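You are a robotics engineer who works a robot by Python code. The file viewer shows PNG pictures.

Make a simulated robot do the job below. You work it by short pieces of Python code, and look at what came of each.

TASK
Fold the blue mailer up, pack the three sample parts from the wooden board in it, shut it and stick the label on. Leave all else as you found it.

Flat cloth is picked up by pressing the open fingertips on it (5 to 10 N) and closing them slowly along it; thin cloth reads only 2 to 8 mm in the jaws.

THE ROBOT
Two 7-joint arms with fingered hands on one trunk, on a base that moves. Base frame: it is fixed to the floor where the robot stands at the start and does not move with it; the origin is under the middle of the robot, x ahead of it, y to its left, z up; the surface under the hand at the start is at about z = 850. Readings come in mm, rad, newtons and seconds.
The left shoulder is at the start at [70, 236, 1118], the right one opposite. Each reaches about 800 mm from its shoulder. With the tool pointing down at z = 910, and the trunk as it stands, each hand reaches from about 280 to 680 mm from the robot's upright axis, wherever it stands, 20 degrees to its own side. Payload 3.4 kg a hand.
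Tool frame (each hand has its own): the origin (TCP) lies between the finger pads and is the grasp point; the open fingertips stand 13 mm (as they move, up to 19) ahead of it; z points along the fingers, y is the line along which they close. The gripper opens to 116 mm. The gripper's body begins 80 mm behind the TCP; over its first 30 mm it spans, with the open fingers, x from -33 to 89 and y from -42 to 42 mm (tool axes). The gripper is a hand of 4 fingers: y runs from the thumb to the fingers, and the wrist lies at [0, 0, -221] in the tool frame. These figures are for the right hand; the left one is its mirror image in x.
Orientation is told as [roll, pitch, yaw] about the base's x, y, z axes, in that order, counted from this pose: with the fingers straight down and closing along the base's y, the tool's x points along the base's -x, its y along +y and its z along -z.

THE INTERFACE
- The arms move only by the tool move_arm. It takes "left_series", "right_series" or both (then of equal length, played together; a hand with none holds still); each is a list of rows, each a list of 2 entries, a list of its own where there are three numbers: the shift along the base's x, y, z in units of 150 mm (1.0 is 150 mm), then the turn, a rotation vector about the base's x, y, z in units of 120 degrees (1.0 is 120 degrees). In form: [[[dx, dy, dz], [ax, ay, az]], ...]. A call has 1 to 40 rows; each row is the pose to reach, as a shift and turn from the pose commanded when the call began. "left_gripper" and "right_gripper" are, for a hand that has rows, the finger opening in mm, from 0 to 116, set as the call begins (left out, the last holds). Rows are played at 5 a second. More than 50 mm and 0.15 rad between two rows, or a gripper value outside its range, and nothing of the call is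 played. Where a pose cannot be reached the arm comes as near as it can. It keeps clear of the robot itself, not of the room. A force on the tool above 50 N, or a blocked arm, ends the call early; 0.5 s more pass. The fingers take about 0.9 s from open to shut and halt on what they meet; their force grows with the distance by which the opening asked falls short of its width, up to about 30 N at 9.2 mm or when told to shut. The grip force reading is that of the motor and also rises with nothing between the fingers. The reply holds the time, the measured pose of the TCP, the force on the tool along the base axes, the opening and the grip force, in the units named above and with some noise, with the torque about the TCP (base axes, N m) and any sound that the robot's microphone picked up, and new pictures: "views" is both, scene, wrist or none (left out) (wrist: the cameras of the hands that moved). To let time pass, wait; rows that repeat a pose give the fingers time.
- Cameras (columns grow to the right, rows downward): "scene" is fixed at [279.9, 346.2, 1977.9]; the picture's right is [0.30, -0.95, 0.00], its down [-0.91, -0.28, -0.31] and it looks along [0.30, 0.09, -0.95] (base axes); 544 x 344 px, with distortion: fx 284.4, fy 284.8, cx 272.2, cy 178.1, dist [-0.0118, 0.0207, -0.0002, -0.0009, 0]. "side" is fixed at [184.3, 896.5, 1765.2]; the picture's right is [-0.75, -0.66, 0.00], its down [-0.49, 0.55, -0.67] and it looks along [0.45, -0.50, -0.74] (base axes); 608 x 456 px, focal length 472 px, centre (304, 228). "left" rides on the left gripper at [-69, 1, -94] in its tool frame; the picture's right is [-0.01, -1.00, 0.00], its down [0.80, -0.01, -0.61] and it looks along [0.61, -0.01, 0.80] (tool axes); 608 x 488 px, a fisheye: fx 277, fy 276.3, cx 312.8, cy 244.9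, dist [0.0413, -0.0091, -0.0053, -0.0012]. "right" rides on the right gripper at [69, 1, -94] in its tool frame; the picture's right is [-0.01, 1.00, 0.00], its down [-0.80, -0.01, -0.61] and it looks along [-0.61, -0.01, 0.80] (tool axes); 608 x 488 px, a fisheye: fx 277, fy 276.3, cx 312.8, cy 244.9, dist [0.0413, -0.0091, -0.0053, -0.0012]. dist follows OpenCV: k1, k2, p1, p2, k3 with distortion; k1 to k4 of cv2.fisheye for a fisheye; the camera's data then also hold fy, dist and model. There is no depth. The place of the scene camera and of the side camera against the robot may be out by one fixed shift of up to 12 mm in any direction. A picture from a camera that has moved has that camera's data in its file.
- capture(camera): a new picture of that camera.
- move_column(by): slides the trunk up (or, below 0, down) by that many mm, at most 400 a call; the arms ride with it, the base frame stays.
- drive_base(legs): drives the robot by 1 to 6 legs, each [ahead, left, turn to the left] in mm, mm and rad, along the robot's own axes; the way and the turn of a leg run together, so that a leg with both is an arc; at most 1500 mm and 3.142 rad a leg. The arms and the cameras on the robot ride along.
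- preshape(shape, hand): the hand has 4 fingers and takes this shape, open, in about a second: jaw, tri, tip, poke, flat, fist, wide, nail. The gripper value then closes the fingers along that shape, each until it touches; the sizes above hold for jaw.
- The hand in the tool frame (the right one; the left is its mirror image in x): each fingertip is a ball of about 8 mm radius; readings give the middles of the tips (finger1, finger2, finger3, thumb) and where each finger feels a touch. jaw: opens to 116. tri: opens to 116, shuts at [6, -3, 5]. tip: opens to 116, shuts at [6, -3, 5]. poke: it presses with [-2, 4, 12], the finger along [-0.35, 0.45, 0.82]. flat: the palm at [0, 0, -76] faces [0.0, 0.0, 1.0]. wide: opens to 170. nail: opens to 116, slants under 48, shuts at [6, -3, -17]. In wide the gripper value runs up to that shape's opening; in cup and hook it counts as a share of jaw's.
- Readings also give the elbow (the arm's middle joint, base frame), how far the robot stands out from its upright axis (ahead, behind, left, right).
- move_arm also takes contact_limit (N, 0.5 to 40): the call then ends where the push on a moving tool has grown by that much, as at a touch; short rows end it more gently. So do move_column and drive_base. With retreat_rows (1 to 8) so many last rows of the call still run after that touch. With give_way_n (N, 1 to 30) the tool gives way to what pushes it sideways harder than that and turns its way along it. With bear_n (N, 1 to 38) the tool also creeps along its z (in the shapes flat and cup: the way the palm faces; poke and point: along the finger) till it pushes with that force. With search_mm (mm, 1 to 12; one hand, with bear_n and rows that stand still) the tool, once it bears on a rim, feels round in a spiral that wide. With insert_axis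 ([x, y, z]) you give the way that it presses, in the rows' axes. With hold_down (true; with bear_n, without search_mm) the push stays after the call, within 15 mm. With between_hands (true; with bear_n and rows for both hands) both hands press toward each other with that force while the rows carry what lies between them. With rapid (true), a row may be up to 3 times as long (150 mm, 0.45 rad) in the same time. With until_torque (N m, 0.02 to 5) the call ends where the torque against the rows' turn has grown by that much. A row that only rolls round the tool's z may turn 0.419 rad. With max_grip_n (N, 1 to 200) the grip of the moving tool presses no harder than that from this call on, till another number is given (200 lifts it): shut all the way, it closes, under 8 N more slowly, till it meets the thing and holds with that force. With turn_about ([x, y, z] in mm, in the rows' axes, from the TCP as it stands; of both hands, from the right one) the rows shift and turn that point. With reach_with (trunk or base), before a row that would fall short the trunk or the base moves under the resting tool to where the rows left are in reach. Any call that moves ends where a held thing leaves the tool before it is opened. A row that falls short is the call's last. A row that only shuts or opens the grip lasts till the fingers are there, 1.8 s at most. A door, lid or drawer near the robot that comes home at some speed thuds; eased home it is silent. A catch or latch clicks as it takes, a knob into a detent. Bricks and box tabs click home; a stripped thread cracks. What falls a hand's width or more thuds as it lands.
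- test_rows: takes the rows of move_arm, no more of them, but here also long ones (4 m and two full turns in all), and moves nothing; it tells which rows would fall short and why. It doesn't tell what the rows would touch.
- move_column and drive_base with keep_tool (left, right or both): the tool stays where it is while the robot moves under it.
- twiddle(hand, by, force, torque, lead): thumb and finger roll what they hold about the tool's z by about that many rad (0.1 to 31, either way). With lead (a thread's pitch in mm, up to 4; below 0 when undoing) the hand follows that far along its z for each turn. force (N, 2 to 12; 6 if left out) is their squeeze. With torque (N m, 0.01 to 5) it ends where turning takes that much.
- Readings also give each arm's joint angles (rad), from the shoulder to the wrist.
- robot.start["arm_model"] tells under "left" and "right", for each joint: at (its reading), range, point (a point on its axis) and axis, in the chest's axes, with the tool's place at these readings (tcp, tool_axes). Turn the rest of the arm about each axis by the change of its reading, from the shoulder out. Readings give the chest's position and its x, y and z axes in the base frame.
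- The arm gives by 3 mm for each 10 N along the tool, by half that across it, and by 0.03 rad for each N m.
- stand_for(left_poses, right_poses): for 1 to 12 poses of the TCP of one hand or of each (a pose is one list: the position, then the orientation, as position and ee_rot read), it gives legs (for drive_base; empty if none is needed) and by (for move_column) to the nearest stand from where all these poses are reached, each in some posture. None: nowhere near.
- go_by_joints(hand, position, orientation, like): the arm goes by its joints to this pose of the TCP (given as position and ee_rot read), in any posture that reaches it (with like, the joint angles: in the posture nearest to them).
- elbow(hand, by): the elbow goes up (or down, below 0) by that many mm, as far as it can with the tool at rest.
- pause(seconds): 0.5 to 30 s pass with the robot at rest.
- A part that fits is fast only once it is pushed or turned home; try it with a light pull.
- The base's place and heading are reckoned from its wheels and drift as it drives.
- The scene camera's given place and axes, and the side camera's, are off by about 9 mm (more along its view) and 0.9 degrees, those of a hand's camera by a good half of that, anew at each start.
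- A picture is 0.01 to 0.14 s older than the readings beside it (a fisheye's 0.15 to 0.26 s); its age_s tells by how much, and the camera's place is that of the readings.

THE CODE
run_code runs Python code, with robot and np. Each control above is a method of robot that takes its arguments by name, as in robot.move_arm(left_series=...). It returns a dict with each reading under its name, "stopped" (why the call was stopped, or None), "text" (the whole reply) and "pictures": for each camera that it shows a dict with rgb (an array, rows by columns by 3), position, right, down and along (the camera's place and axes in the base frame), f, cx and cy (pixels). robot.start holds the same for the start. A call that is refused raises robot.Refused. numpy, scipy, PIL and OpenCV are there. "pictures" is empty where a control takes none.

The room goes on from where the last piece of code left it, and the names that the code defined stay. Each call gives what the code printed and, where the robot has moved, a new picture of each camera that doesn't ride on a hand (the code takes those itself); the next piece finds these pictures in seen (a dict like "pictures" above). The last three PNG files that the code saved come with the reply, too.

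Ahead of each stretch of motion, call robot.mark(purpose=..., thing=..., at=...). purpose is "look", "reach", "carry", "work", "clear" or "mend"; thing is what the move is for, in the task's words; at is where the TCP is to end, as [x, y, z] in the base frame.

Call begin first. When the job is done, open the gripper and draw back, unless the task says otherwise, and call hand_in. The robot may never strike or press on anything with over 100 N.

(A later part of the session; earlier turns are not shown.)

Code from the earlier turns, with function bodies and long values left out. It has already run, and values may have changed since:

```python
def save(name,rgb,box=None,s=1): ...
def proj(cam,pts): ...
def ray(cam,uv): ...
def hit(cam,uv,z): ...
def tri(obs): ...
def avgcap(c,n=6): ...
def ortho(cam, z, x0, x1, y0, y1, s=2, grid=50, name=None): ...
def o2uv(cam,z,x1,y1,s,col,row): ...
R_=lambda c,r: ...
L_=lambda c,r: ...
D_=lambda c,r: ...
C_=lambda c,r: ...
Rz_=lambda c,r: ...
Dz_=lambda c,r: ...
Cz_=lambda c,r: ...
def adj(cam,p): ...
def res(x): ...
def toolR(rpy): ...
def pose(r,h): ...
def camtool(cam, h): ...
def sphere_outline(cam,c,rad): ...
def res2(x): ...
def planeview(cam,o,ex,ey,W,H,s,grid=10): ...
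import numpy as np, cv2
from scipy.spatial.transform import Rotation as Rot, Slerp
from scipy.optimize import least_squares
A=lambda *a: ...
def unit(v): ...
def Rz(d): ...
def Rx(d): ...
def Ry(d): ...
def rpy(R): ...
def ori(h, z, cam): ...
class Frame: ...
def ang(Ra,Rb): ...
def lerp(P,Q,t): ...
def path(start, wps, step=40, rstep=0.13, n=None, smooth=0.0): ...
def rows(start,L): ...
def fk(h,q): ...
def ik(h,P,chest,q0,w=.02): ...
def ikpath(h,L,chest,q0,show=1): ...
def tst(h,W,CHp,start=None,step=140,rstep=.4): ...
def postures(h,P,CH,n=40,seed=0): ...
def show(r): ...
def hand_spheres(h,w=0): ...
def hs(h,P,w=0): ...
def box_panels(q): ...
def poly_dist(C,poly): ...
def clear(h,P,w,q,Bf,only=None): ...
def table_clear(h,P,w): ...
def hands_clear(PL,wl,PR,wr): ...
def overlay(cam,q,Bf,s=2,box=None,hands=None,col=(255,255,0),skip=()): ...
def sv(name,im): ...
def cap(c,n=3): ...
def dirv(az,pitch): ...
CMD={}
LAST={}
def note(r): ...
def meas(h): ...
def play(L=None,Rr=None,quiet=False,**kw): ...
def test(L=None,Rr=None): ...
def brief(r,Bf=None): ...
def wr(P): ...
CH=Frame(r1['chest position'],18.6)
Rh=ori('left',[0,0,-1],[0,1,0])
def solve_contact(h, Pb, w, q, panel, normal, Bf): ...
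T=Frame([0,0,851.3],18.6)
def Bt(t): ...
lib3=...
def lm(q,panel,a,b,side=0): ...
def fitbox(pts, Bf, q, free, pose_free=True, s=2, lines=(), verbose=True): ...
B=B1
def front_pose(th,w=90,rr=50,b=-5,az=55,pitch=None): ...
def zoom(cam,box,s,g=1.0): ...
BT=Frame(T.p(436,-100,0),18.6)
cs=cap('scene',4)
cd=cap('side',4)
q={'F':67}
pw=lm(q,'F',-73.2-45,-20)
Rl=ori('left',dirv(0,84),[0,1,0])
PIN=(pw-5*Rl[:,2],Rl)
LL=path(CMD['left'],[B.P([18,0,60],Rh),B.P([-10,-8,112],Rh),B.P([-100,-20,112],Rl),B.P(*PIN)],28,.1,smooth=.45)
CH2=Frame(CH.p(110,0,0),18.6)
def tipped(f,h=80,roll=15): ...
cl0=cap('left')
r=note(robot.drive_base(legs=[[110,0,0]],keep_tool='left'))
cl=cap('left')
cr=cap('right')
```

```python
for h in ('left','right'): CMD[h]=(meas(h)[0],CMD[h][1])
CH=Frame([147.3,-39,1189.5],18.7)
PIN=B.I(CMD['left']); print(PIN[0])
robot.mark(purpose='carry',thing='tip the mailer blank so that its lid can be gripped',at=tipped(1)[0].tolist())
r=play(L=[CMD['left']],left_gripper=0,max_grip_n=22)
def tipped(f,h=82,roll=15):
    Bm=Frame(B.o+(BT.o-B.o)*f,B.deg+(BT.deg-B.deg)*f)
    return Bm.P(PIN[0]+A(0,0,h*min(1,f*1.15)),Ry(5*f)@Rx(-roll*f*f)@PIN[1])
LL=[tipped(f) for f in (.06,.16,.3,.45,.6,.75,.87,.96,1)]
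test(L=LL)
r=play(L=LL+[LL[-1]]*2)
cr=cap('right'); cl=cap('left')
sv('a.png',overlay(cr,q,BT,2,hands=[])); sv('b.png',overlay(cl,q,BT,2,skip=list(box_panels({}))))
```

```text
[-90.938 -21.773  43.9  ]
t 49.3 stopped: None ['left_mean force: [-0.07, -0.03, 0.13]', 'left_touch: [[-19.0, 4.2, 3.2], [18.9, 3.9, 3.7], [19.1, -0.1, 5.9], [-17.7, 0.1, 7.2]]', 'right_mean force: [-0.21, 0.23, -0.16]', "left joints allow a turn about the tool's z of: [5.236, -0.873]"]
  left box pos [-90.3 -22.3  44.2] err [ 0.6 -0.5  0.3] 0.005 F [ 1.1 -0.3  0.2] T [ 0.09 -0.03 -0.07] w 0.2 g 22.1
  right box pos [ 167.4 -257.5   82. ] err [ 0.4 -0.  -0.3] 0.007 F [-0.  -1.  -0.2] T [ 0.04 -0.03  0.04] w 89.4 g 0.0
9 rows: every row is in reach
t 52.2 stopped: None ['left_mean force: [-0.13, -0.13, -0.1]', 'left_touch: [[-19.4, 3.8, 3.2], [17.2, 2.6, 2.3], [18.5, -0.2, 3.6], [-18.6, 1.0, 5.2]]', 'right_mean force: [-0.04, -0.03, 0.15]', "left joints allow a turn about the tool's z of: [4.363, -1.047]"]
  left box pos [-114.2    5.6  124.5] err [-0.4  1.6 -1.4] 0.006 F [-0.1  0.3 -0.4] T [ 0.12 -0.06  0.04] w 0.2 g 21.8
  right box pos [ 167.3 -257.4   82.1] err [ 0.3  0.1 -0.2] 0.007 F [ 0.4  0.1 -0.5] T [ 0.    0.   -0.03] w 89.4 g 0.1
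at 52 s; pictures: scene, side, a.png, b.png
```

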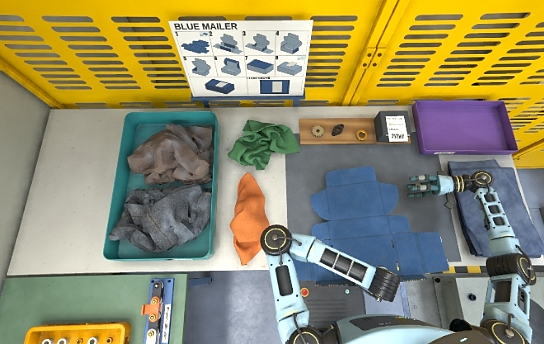

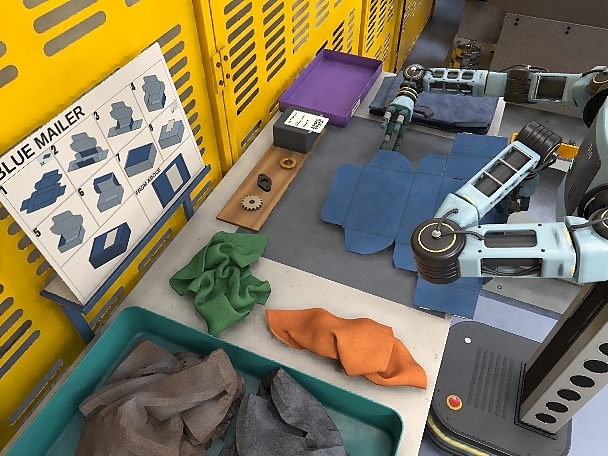

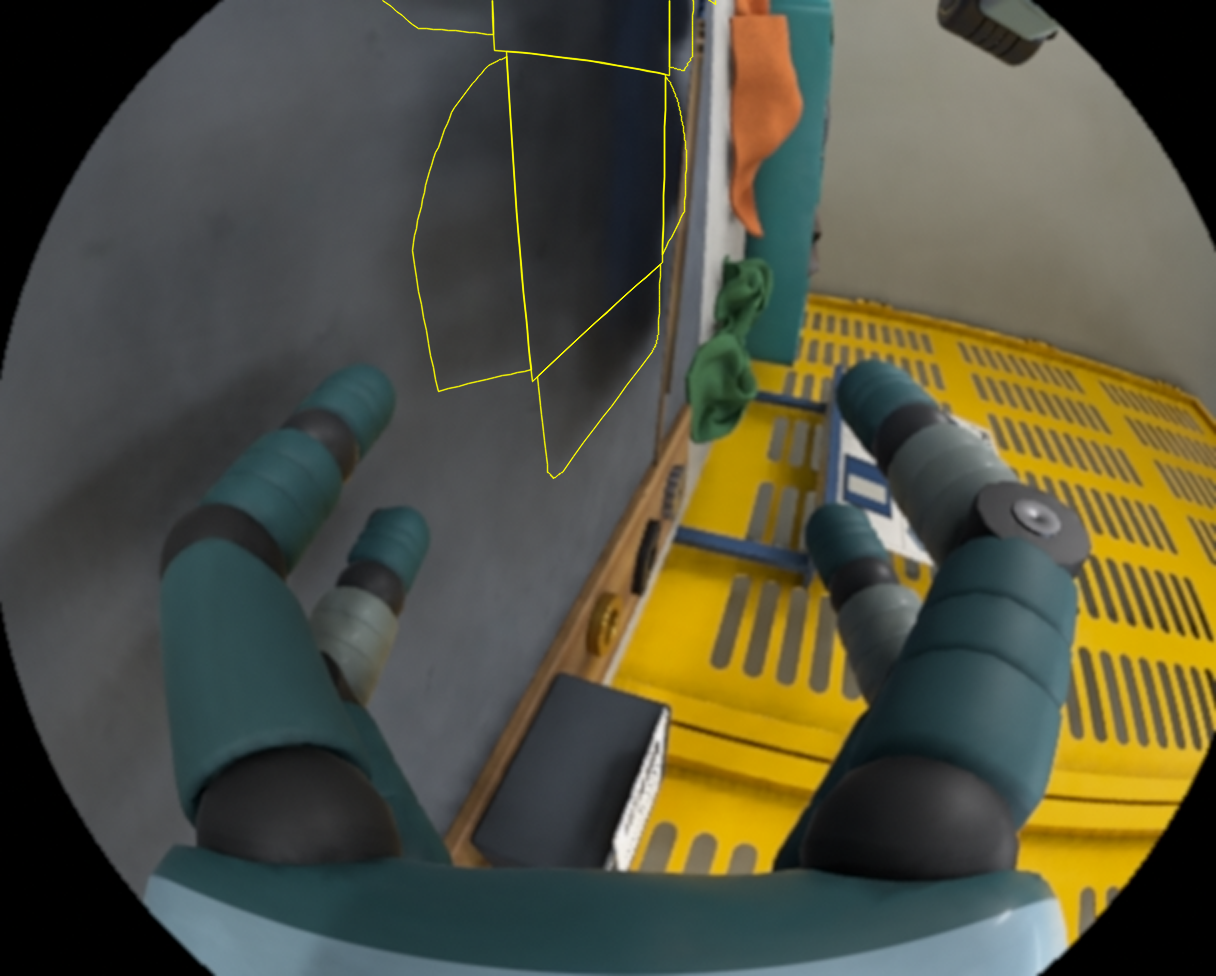

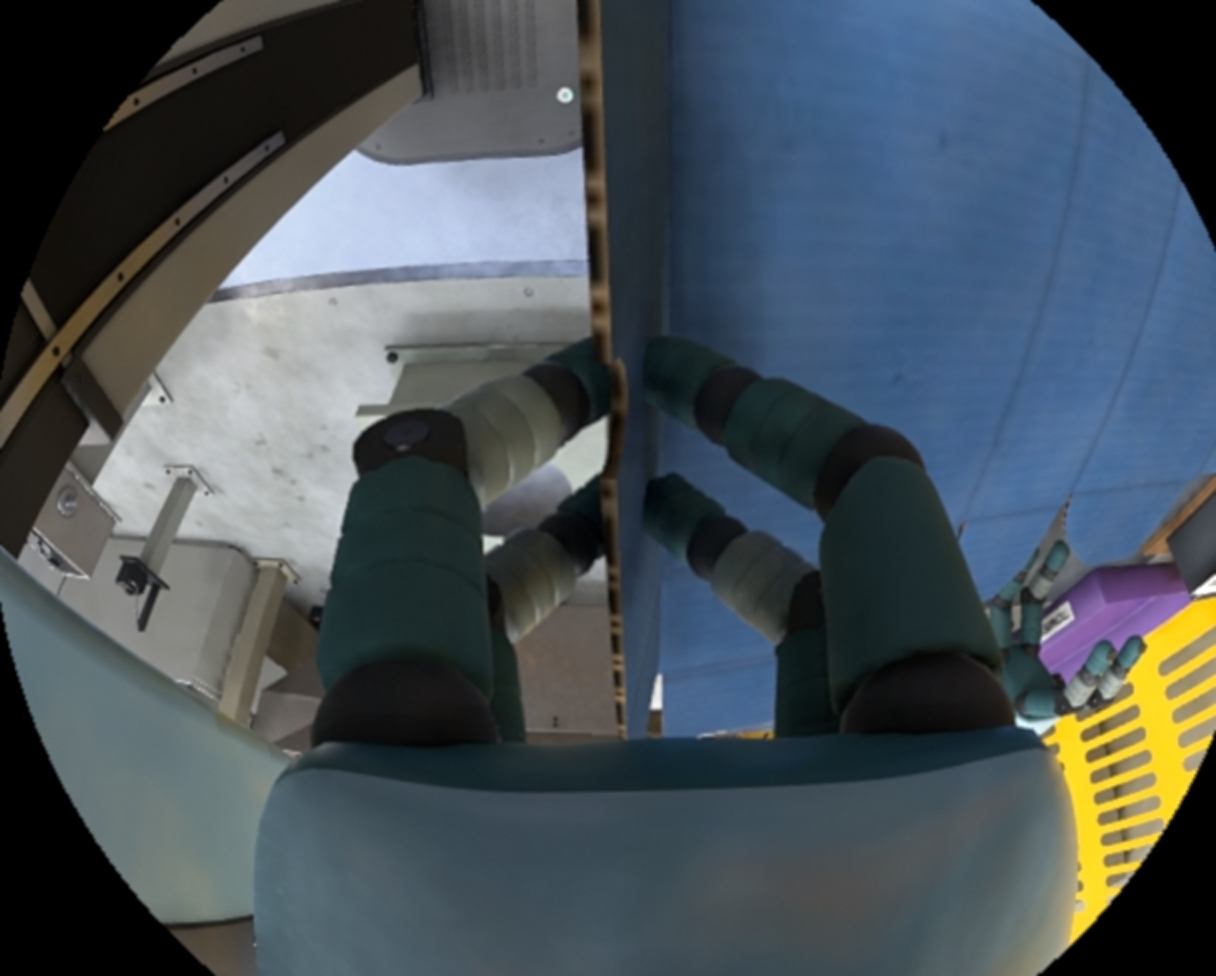

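```python
cs=cap('scene',4); cd=cap('side',4); cr=cap('right',4)
sv('a.png',zoom(cs,(290,155,470,300),7)); sv('b.png',zoom(cd,(300,110,540,330),5)); sv('c.png',zoom(cr,(270,0,400,260),5,.7))
```

```text
at 52 s; pictures: a.png, b.png, c.png
```

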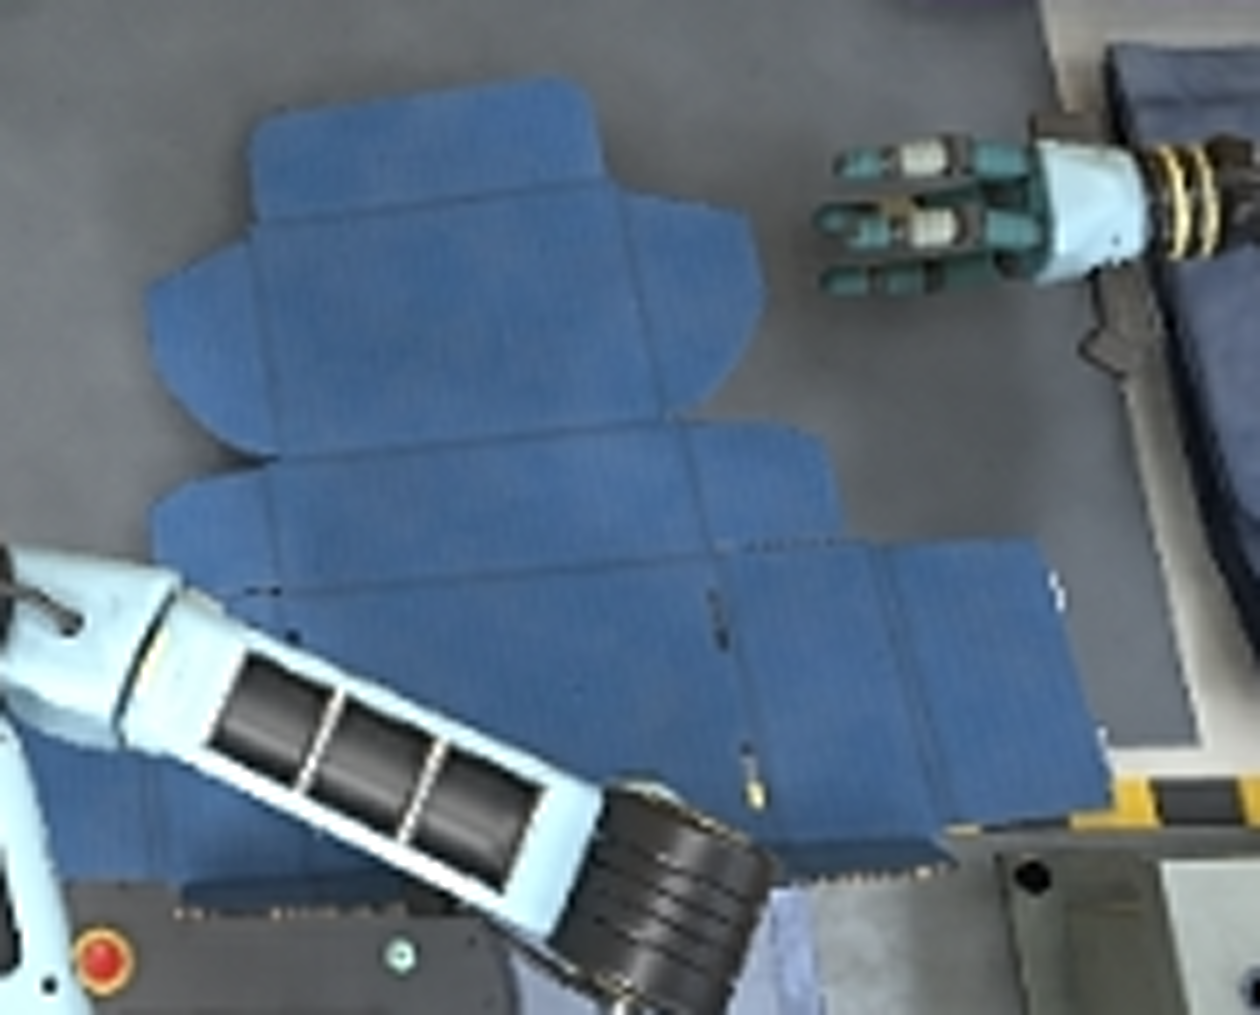

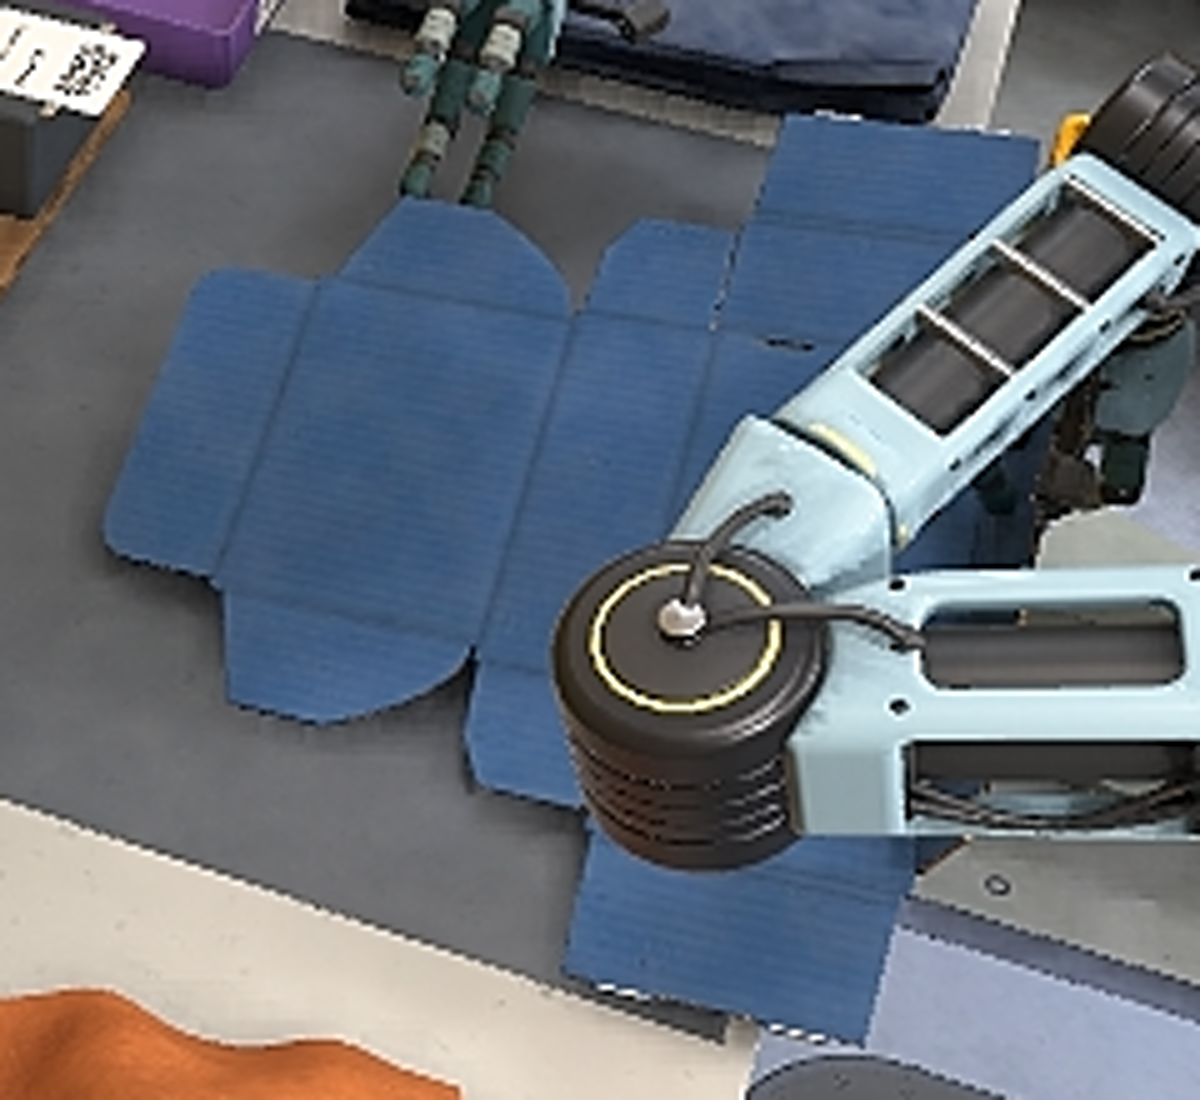

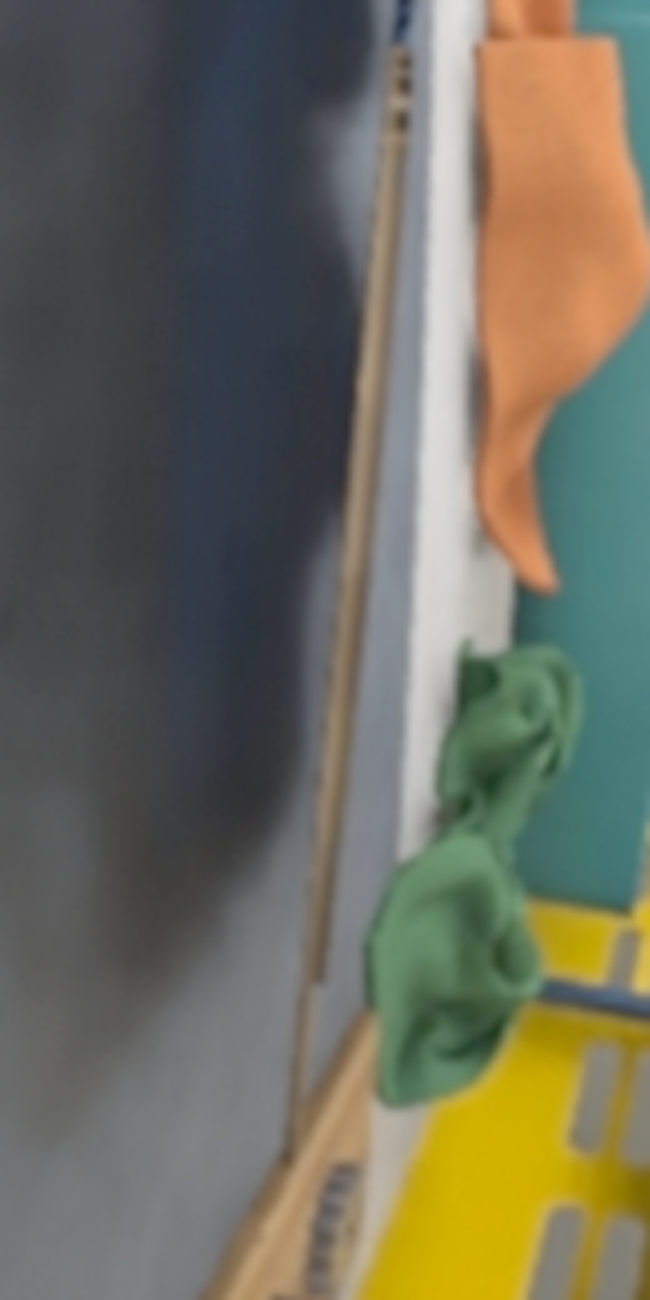

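```python
lib3+=r'''
def fit6(pts,Bf,q,free,lines=()):
    def unpack(x):
        qq=dict(q); qq.update({k:x[6+i] for i,k in enumerate(free)})
        F=Frame(Bf.p(x[0],x[1],x[2]),Bf.deg); F.R=Bf.R@Rot.from_rotvec(np.radians(x[3:6])).as_matrix(); return F,qq
    def uvf(uv): return np.array(uv[:2],float)/(uv[2] if len(uv)>2 else 2)-.5+(np.array(uv[3:5]) if len(uv)>3 else 0)
    def f(x):
        Bn,qq=unpack(x); r=list(x[:6]*1e-3)+[(x[6+i]-q.get(k,0))*.02 for i,k in enumerate(free)]
        for o in pts:
            cam=o[0]; d=Bn.p(lm(qq,*o[2:]))-cam['position']; r+=list(np.cross(ray(cam,uvf(o[1])),d)/(1+np.linalg.norm(d)/400))
        for cam,uv,pn,p1,p2 in lines:
            a=Bn.p(lm(qq,pn,*p1)); b=Bn.p(lm(qq,pn,*p2)); n=unit(np.cross(ray(cam,uvf(uv)),b-a))
            r.append(n@(a-cam['position'])/(1+np.linalg.norm(a-cam['position'])/400))
        return np.array(r)
    so=least_squares(f,np.r_[np.zeros(6),[q.get(k,0.) for k in free]],loss='soft_l1'); Bn,qq=unpack(so.x); k=6+len(free)
    print('pose',so.x[:6].round(1),{k:round(float(qq[k]),1) for k in free},'res',np.linalg.norm(so.fun[k:k+3*len(pts)].reshape(-1,3),axis=1).round(1),so.fun[k+3*len(pts):].round(1))
    return Bn,qq
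'''
exec(lib3); open('lib3.py','w').write(lib3)
S=lambda c,r:(c,r,7,290,155); D=lambda c,r:(c,r,5,300,110); Rr_=lambda c,r:(c,r,5,270,0)
pts=[(cs,S(765,292),'dR',207,-166),(cs,S(747,214),'dR',256,-166),(cs,S(146,292),'dL',256,166),(cs,S(153,365),'dL',207,166),(cs,S(664,419),'lid',146,-102.5),(cs,S(278,459),'lid',146,102.5),(cs,S(711,553),'base',73.2,-110.7),(cs,S(282,591),'base',73.2,110.7),(cs,S(1035,537),'iR',65.5,-263.5),(cs,S(607,181),'lid',285.2,-97.5),(cs,S(260,222),'lid',285.2,97.5),
(cd,D(405,197),'dR',256,-166),(cd,D(495,210),'dR',207,-166),(cd,D(228,702),'dL',256,166),(cd,D(320,724),'dL',207,166),(cd,D(474,647),'lid',146,102.5),(cd,D(573,316),'lid',146,-102.5),(cd,D(714,327),'base',73.2,-110.7),(cd,D(789,114),'iR',65.5,-263.5),(cd,D(1039,137),'iR',-65.5,-263.5),(cd,D(564,973),'iL',65.5,263.5),(cd,D(864,1046),'iL',-65.5,263.5),(cd,D(214,578),'lid',285.2,97.5),
(cr,Rr_(317,982),'dR',256,-166),(cl,(1070,497),'lid',146,-104),(cl,(964,526),'base',73.2,-111)]
Btip,qt=fit6(pts,BT,{'F':75},['B','lid','oR','oL'],lines=[(cr,Rr_(350,600),'dR',(207,-166),(256,-166))])
for nm,a_,b_ in [('dR',207,-166),('dR',256,-166),('lid',228,-97),('lid',146,-97),('base',0,0),('base',-73,0),('tuck',351,82),('iL',65,263)]: print(nm,BT.inv(Btip.p(lm(qt,nm,a_,b_))).round(1))
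print(BT.inv(meas('right')[0]),BT.inv(meas('left')[0]))
sv('a.png',overlay(cr,qt,Btip,2)); sv('b.png',overlay(cl,qt,Btip,2))
```

```text
pose [-15.2  -5.1  69.3 -13.7   8.7   1.8] {'B': 0.7, 'lid': 3.4, 'oR': -0.2, 'oL': 1.3} res [0.5 0.4 1.1 0.2 0.3 0.1 0.3 0.3 0.1 0.3 0.4 0.1 0.5 0.2 0.4 0.5 0.7 0.4 0.  0.6 0.3 0.1 0.1 0.5 0.2 0.2] [-0.6]
dR [ 198.2 -162.1   82.7]
dR [ 247.  -160.7   78.6]
lid [215.8 -94.5  64.8]
lid [134.1 -96.9  71.7]
base [-15.   -4.8  70.5]
base [-87.1  -5.7  81.7]
tuck [329.6  82.9  12.5]
iL [ 37.  252.2   2.4]
[ 240.359 -215.616   82.1  ] [-91.688 -20.305 124.5  ]
at 52 s; pictures: a.png, b.png
```

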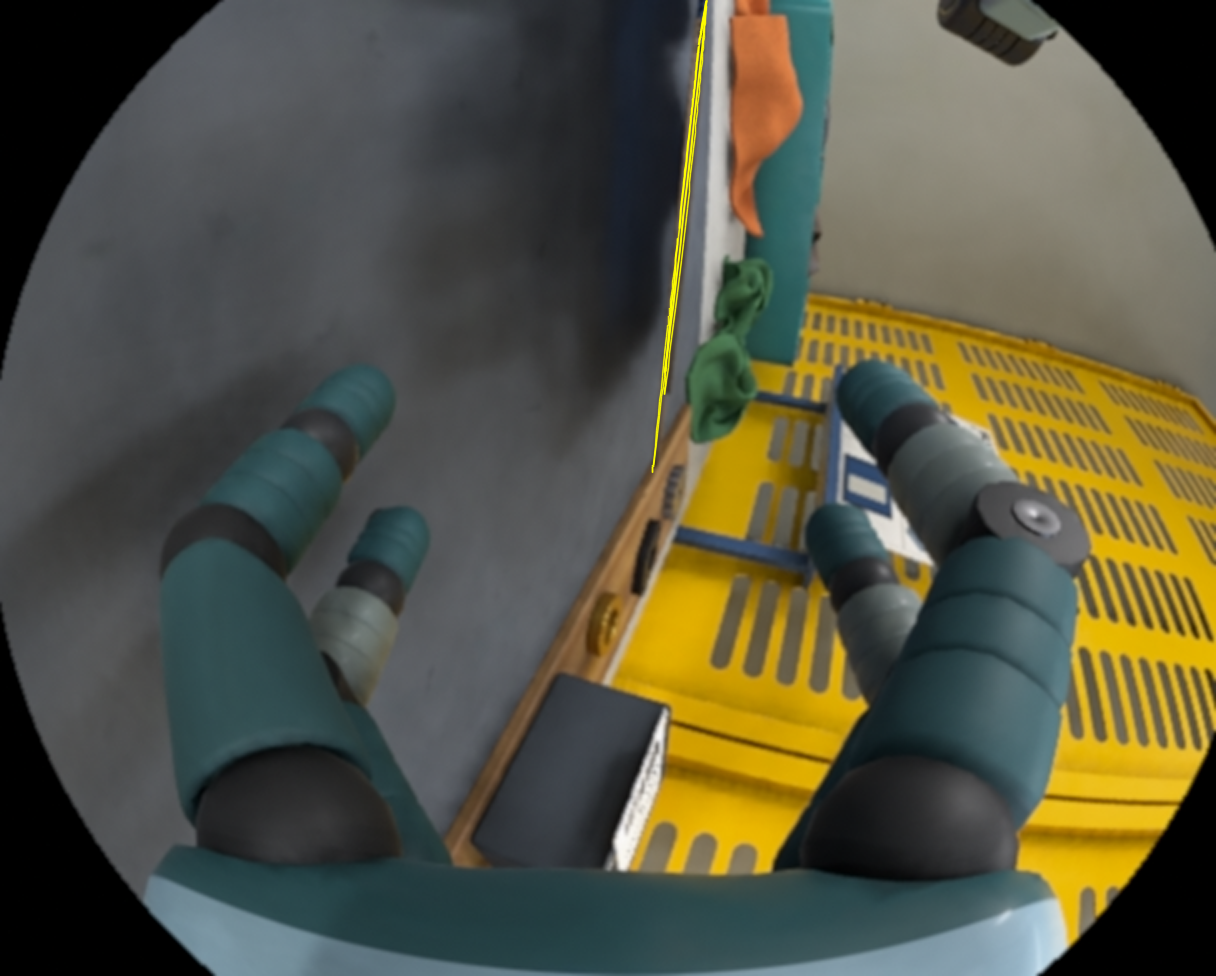

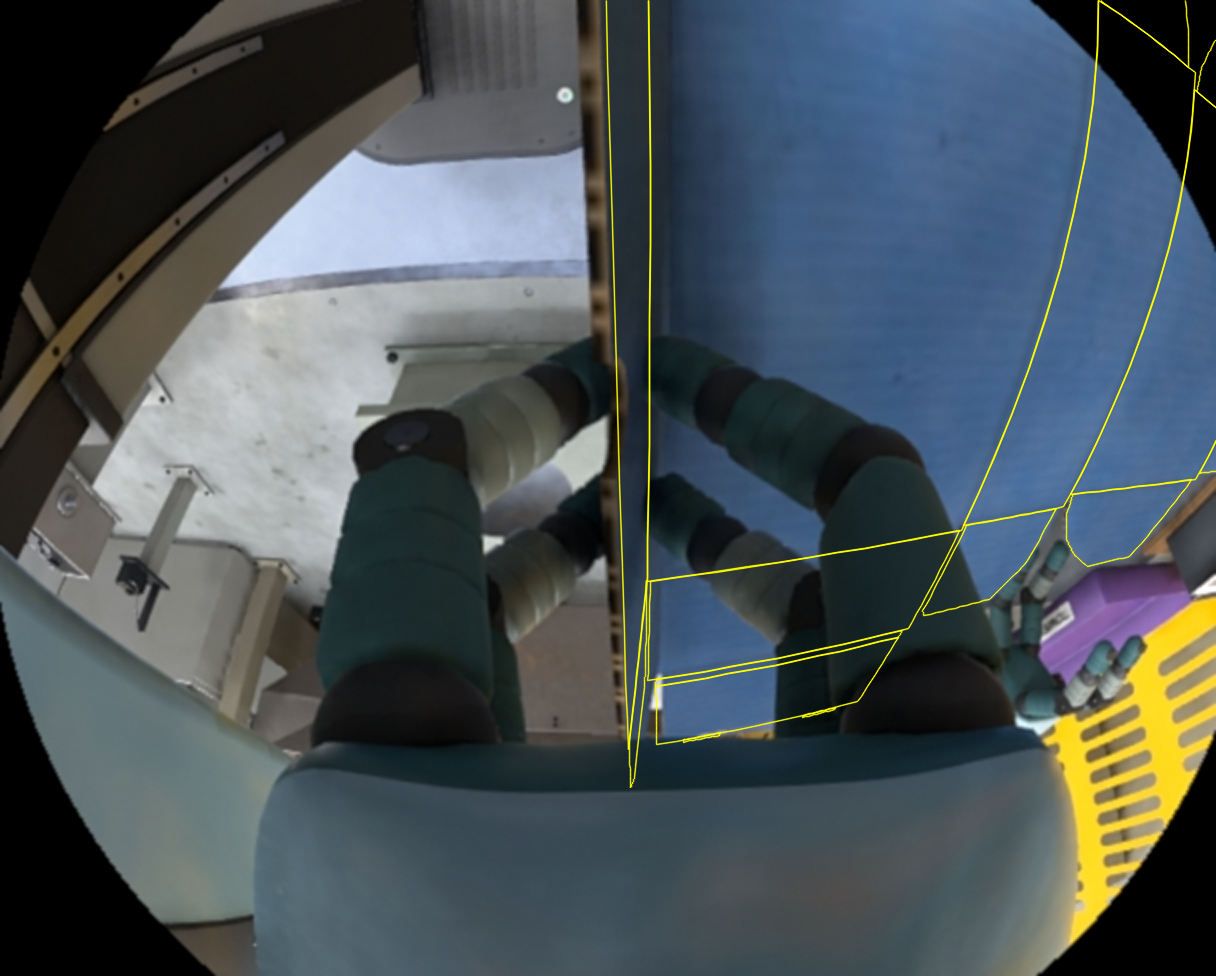

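```python
def lidgrip(qq,Bf,rel=0.,a=236,b=-96):
    F=box_panels(qq,True)['lid']; Rg=ori('right',dirv(90,rel),[-1,0,0])
    return Bf.P(F[0]+F[1]@(A(a,b,0)-5*Rg[:,2]),F[1]@Rg)
G=lidgrip(qt,Btip)
pre=(G[0]-75*G[1][:,2],G[1])
LR=path(CMD['right'],[pre,G],18,.1,smooth=.4)
print([min(clear('right',P,40,qt,Btip).values())[0] for P in LR],[table_clear('right',P,40)[0] for P in LR]); test(Rr=LR)
robot.mark(purpose='reach',thing='lid of the mailer',at=G[0].tolist())
r=play(Rr=LR,right_gripper=24)
cr=cap('right'); sv('a.png',overlay(cr,qt,Btip,2,hands=[('right',meas('right'),LAST['right_width'])]))
print(Btip.inv(meas('right')[0]),Btip.inv(G[0]))
```

```text
[np.float64(26.7), np.float64(19.5), np.float64(17.7), np.float64(17.6), np.float64(17.7), np.float64(17.7), np.float64(11.7)] [np.float64(35.8), np.float64(33.3), np.float64(30.1), np.float64(26.4), np.float64(22.4), np.float64(18.3), np.float64(14.3)]
7 rows: every row is in reach
t 54.9 stopped: None ['left_touch: [[-18.4, 4.3, 3.6], [18.4, 2.9, 2.7], [18.9, -0.6, 4.7], [-17.9, 0.6, 5.3]]', "right joints allow a turn about the tool's z of: [1.571, -4.538]"]
  left box pos [-114.2    5.8  124.5] err [-0.4  1.7 -1.4] 0.006 F [ 0.3  1.  -0.6] T [ 0.14 -0.07  0.  ] w 0.2 g 21.7
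  right box pos [ 173.7 -137.6   64.9] err [-3.2  1.6 -0.2] 0.005 F [ 0.9  0.7 -0.5] T [-0.04 -0.   -0.02] w 23.7 g 0.1
[232.427 -99.989   8.144] [ 235.765 -101.       8.6  ]
at 55 s; pictures: scene, side, a.png
```

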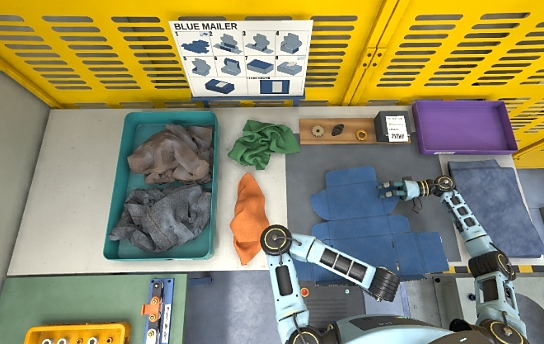

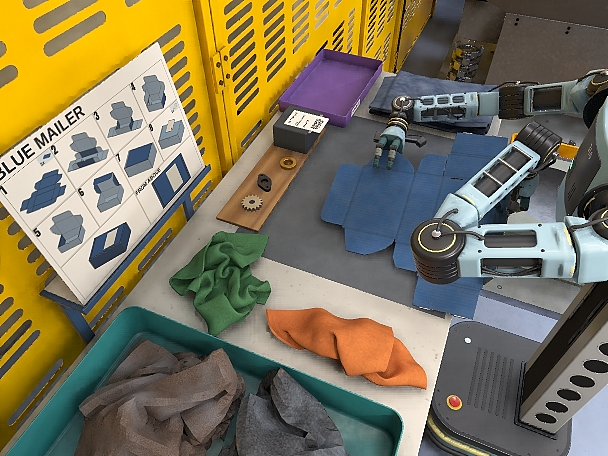

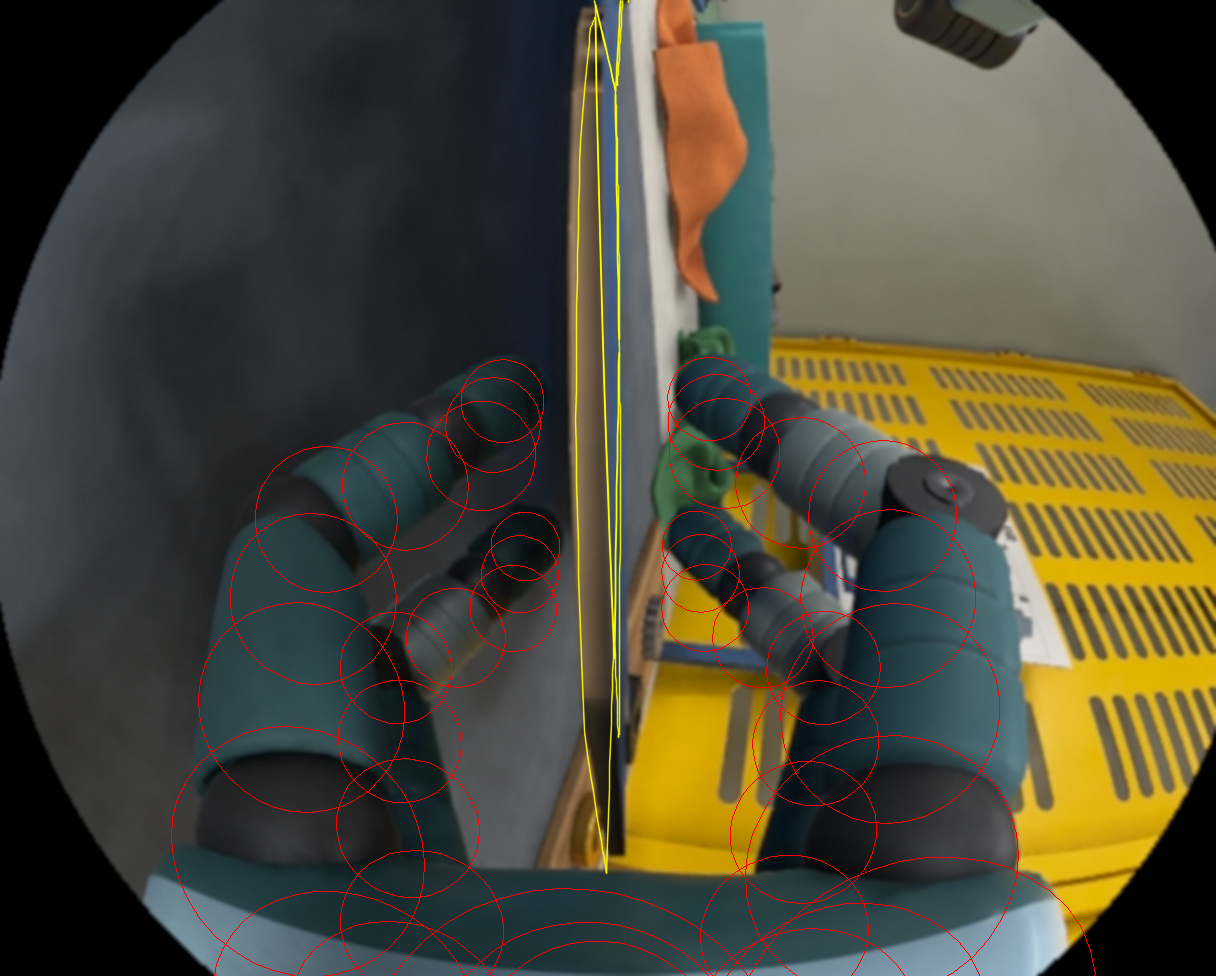

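```python
CMD['right']=(CMD['right'][0]+B.R@A(-2.6,1.3,-.2),CMD['right'][1])
AG=233.
B=BT
robot.mark(purpose='carry',thing='lay the mailer blank down square, lid raised',at=lidgrip({'B':20},B,14,AG)[0].tolist())
r=play(Rr=[CMD['right']],right_gripper=0,max_grip_n=30)
Lend=B.P(PIN[0]+A(0,0,2),PIN[1]); Rend=lidgrip({'B':20},B,14,AG)
fs=[.08,.22,.4,.58,.75,.88,.96,1]
LL=[lerp(CMD['left'],Lend,f) for f in fs]; LR=[lerp(CMD['right'],Rend,f) for f in fs]
ANC=B.P([8,238,22],Rh)
L2=path(Lend,[B.P([-92,-20,108],PIN[1]),B.P([0,40,105],Rh),B.P([8,225,70],Rh),ANC],36,.1,smooth=.45)
print([min(clear('left',P,84,{'F':69,'B':20},B).values())[0] for P in L2],[round(np.linalg.norm(wr(P)-CH.p(67,234,0))) for P in L2])
test(L=LL+L2,Rr=LR)
r=play(L=LL,Rr=LR)
```

```text
t 56.6 stopped: None ['left_mean force: [-0.06, 0.01, -0.19]', 'left_touch: [[-19.1, 4.4, 3.0], [18.2, 3.6, 3.1], [18.9, 0.1, 4.7], [-18.7, 0.9, 5.4]]', 'right_mean force: [0.06, -0.19, 0.24]', 'right_touch: [[18.8, 1.6, 4.5], [-19.6, 2.2, 3.6], [-19.7, -0.3, 3.9], [18.6, -1.0, 3.9]]', "right joints allow a turn about the tool's z of: [1.571, -4.538]"]
  left box pos [-91.7 -20.2 124.6] err [-0.7  1.6 -1.3] 0.007 F [ 0.4 -0.3  0. ] T [ 0.08 -0.01  0.  ] w 0.2 g 22.6
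  right box pos [220.6 -97.2  64.7] err [-0.6  0.2 -0.2] 0.007 F [-1.2  0.4  0. ] T [-0.03 -0.08 -0.05] w 0.0 g 30.2
[np.float64(33.3), np.float64(28.7), np.float64(23.3), np.float64(32.6), np.float64(41.2), np.float64(45.2), np.float64(45.2), np.float64(44.1), np.float64(42.0), np.float64(38.9), np.float64(6.4)] [302, 299, 303, 306, 300, 288, 275, 264, 259, 259, 268]
19 rows: every row is in reach
t 58.6 stopped: None ['left_touch: [[-18.9, 3.7, 2.4], [19.0, 4.0, 3.0], [19.3, -0.4, 4.8], [-17.5, -0.6, 5.4]]', 'right_touch: [[19.4, 2.4, 5.3], [-18.0, 0.0, 5.2], [-19.7, -3.3, 3.0], [19.3, -0.5, 2.4]]', "left joints allow a turn about the tool's z of: [5.236, -1.047]", "right joints allow a turn about the tool's z of: [2.094, -4.189]"]
  left box pos [-89. -21.  45.] err [ 2.   0.8 -0.9] 0.006 F [ 4.  -1.2  1. ] T [-0.07 -0.26 -0.13] w 0.2 g 21.8
  right box pos [ 220.9 -101.4   57.1] err [-2.1 -0.6  0. ] 0.017 F [-4.5  1.2  0.2] T [0.2  0.21 0.02] w 0.0 g 29.9
at 59 s; pictures: scene, side
```

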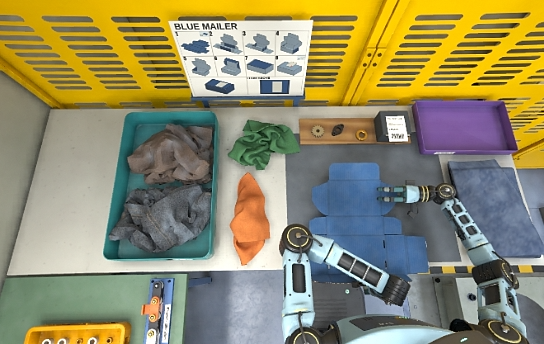

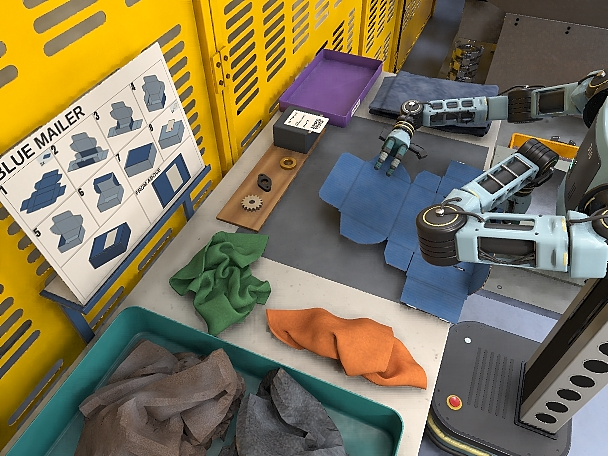

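```python
robot.mark(purpose='reach',thing='left side wall of the mailer, to anchor the blank',at=ANC[0].tolist())
r=play(L=[CMD['left']]+L2,left_gripper=84)
cs=cap('scene',3); cd=cap('side',3); cl=cap('left',3); cr=cap('right',3)
q={'F':69,'B':20}
sv('a.png',overlay(cl,q,B,2)); sv('b.png',overlay(cd,q,B,5,(300,110,540,340))); sv('c.png',overlay(cs,q,B,6,(270,150,470,300)))
```

```text
t 63.5 stopped: None ['left_touch: [-, -, -, [-18.1, -56.7, 13.5]]', 'right_touch: [[19.4, 1.7, 3.4], [-17.7, -0.1, 4.0], [-19.0, -3.3, 3.1], [17.2, -1.7, 2.9]]', "left joints allow a turn about the tool's z of: [4.189, -1.745]"]
  left box pos [  8.7 242.2  23. ] err [0.7 4.2 1. ] 0.004 F [-0.  -0.7  1.2] T [ 0.06 -0.07  0.01] w 85.1 g 0.0
  right box pos [222.5 -99.6  57.8] err [-0.4  1.3  0.7] 0.009 F [-1.2 -0.   0.3] T [0.11 0.16 0.03] w 0.0 g 29.9
at 64 s; pictures: scene, side, a.png, b.png, c.png
```

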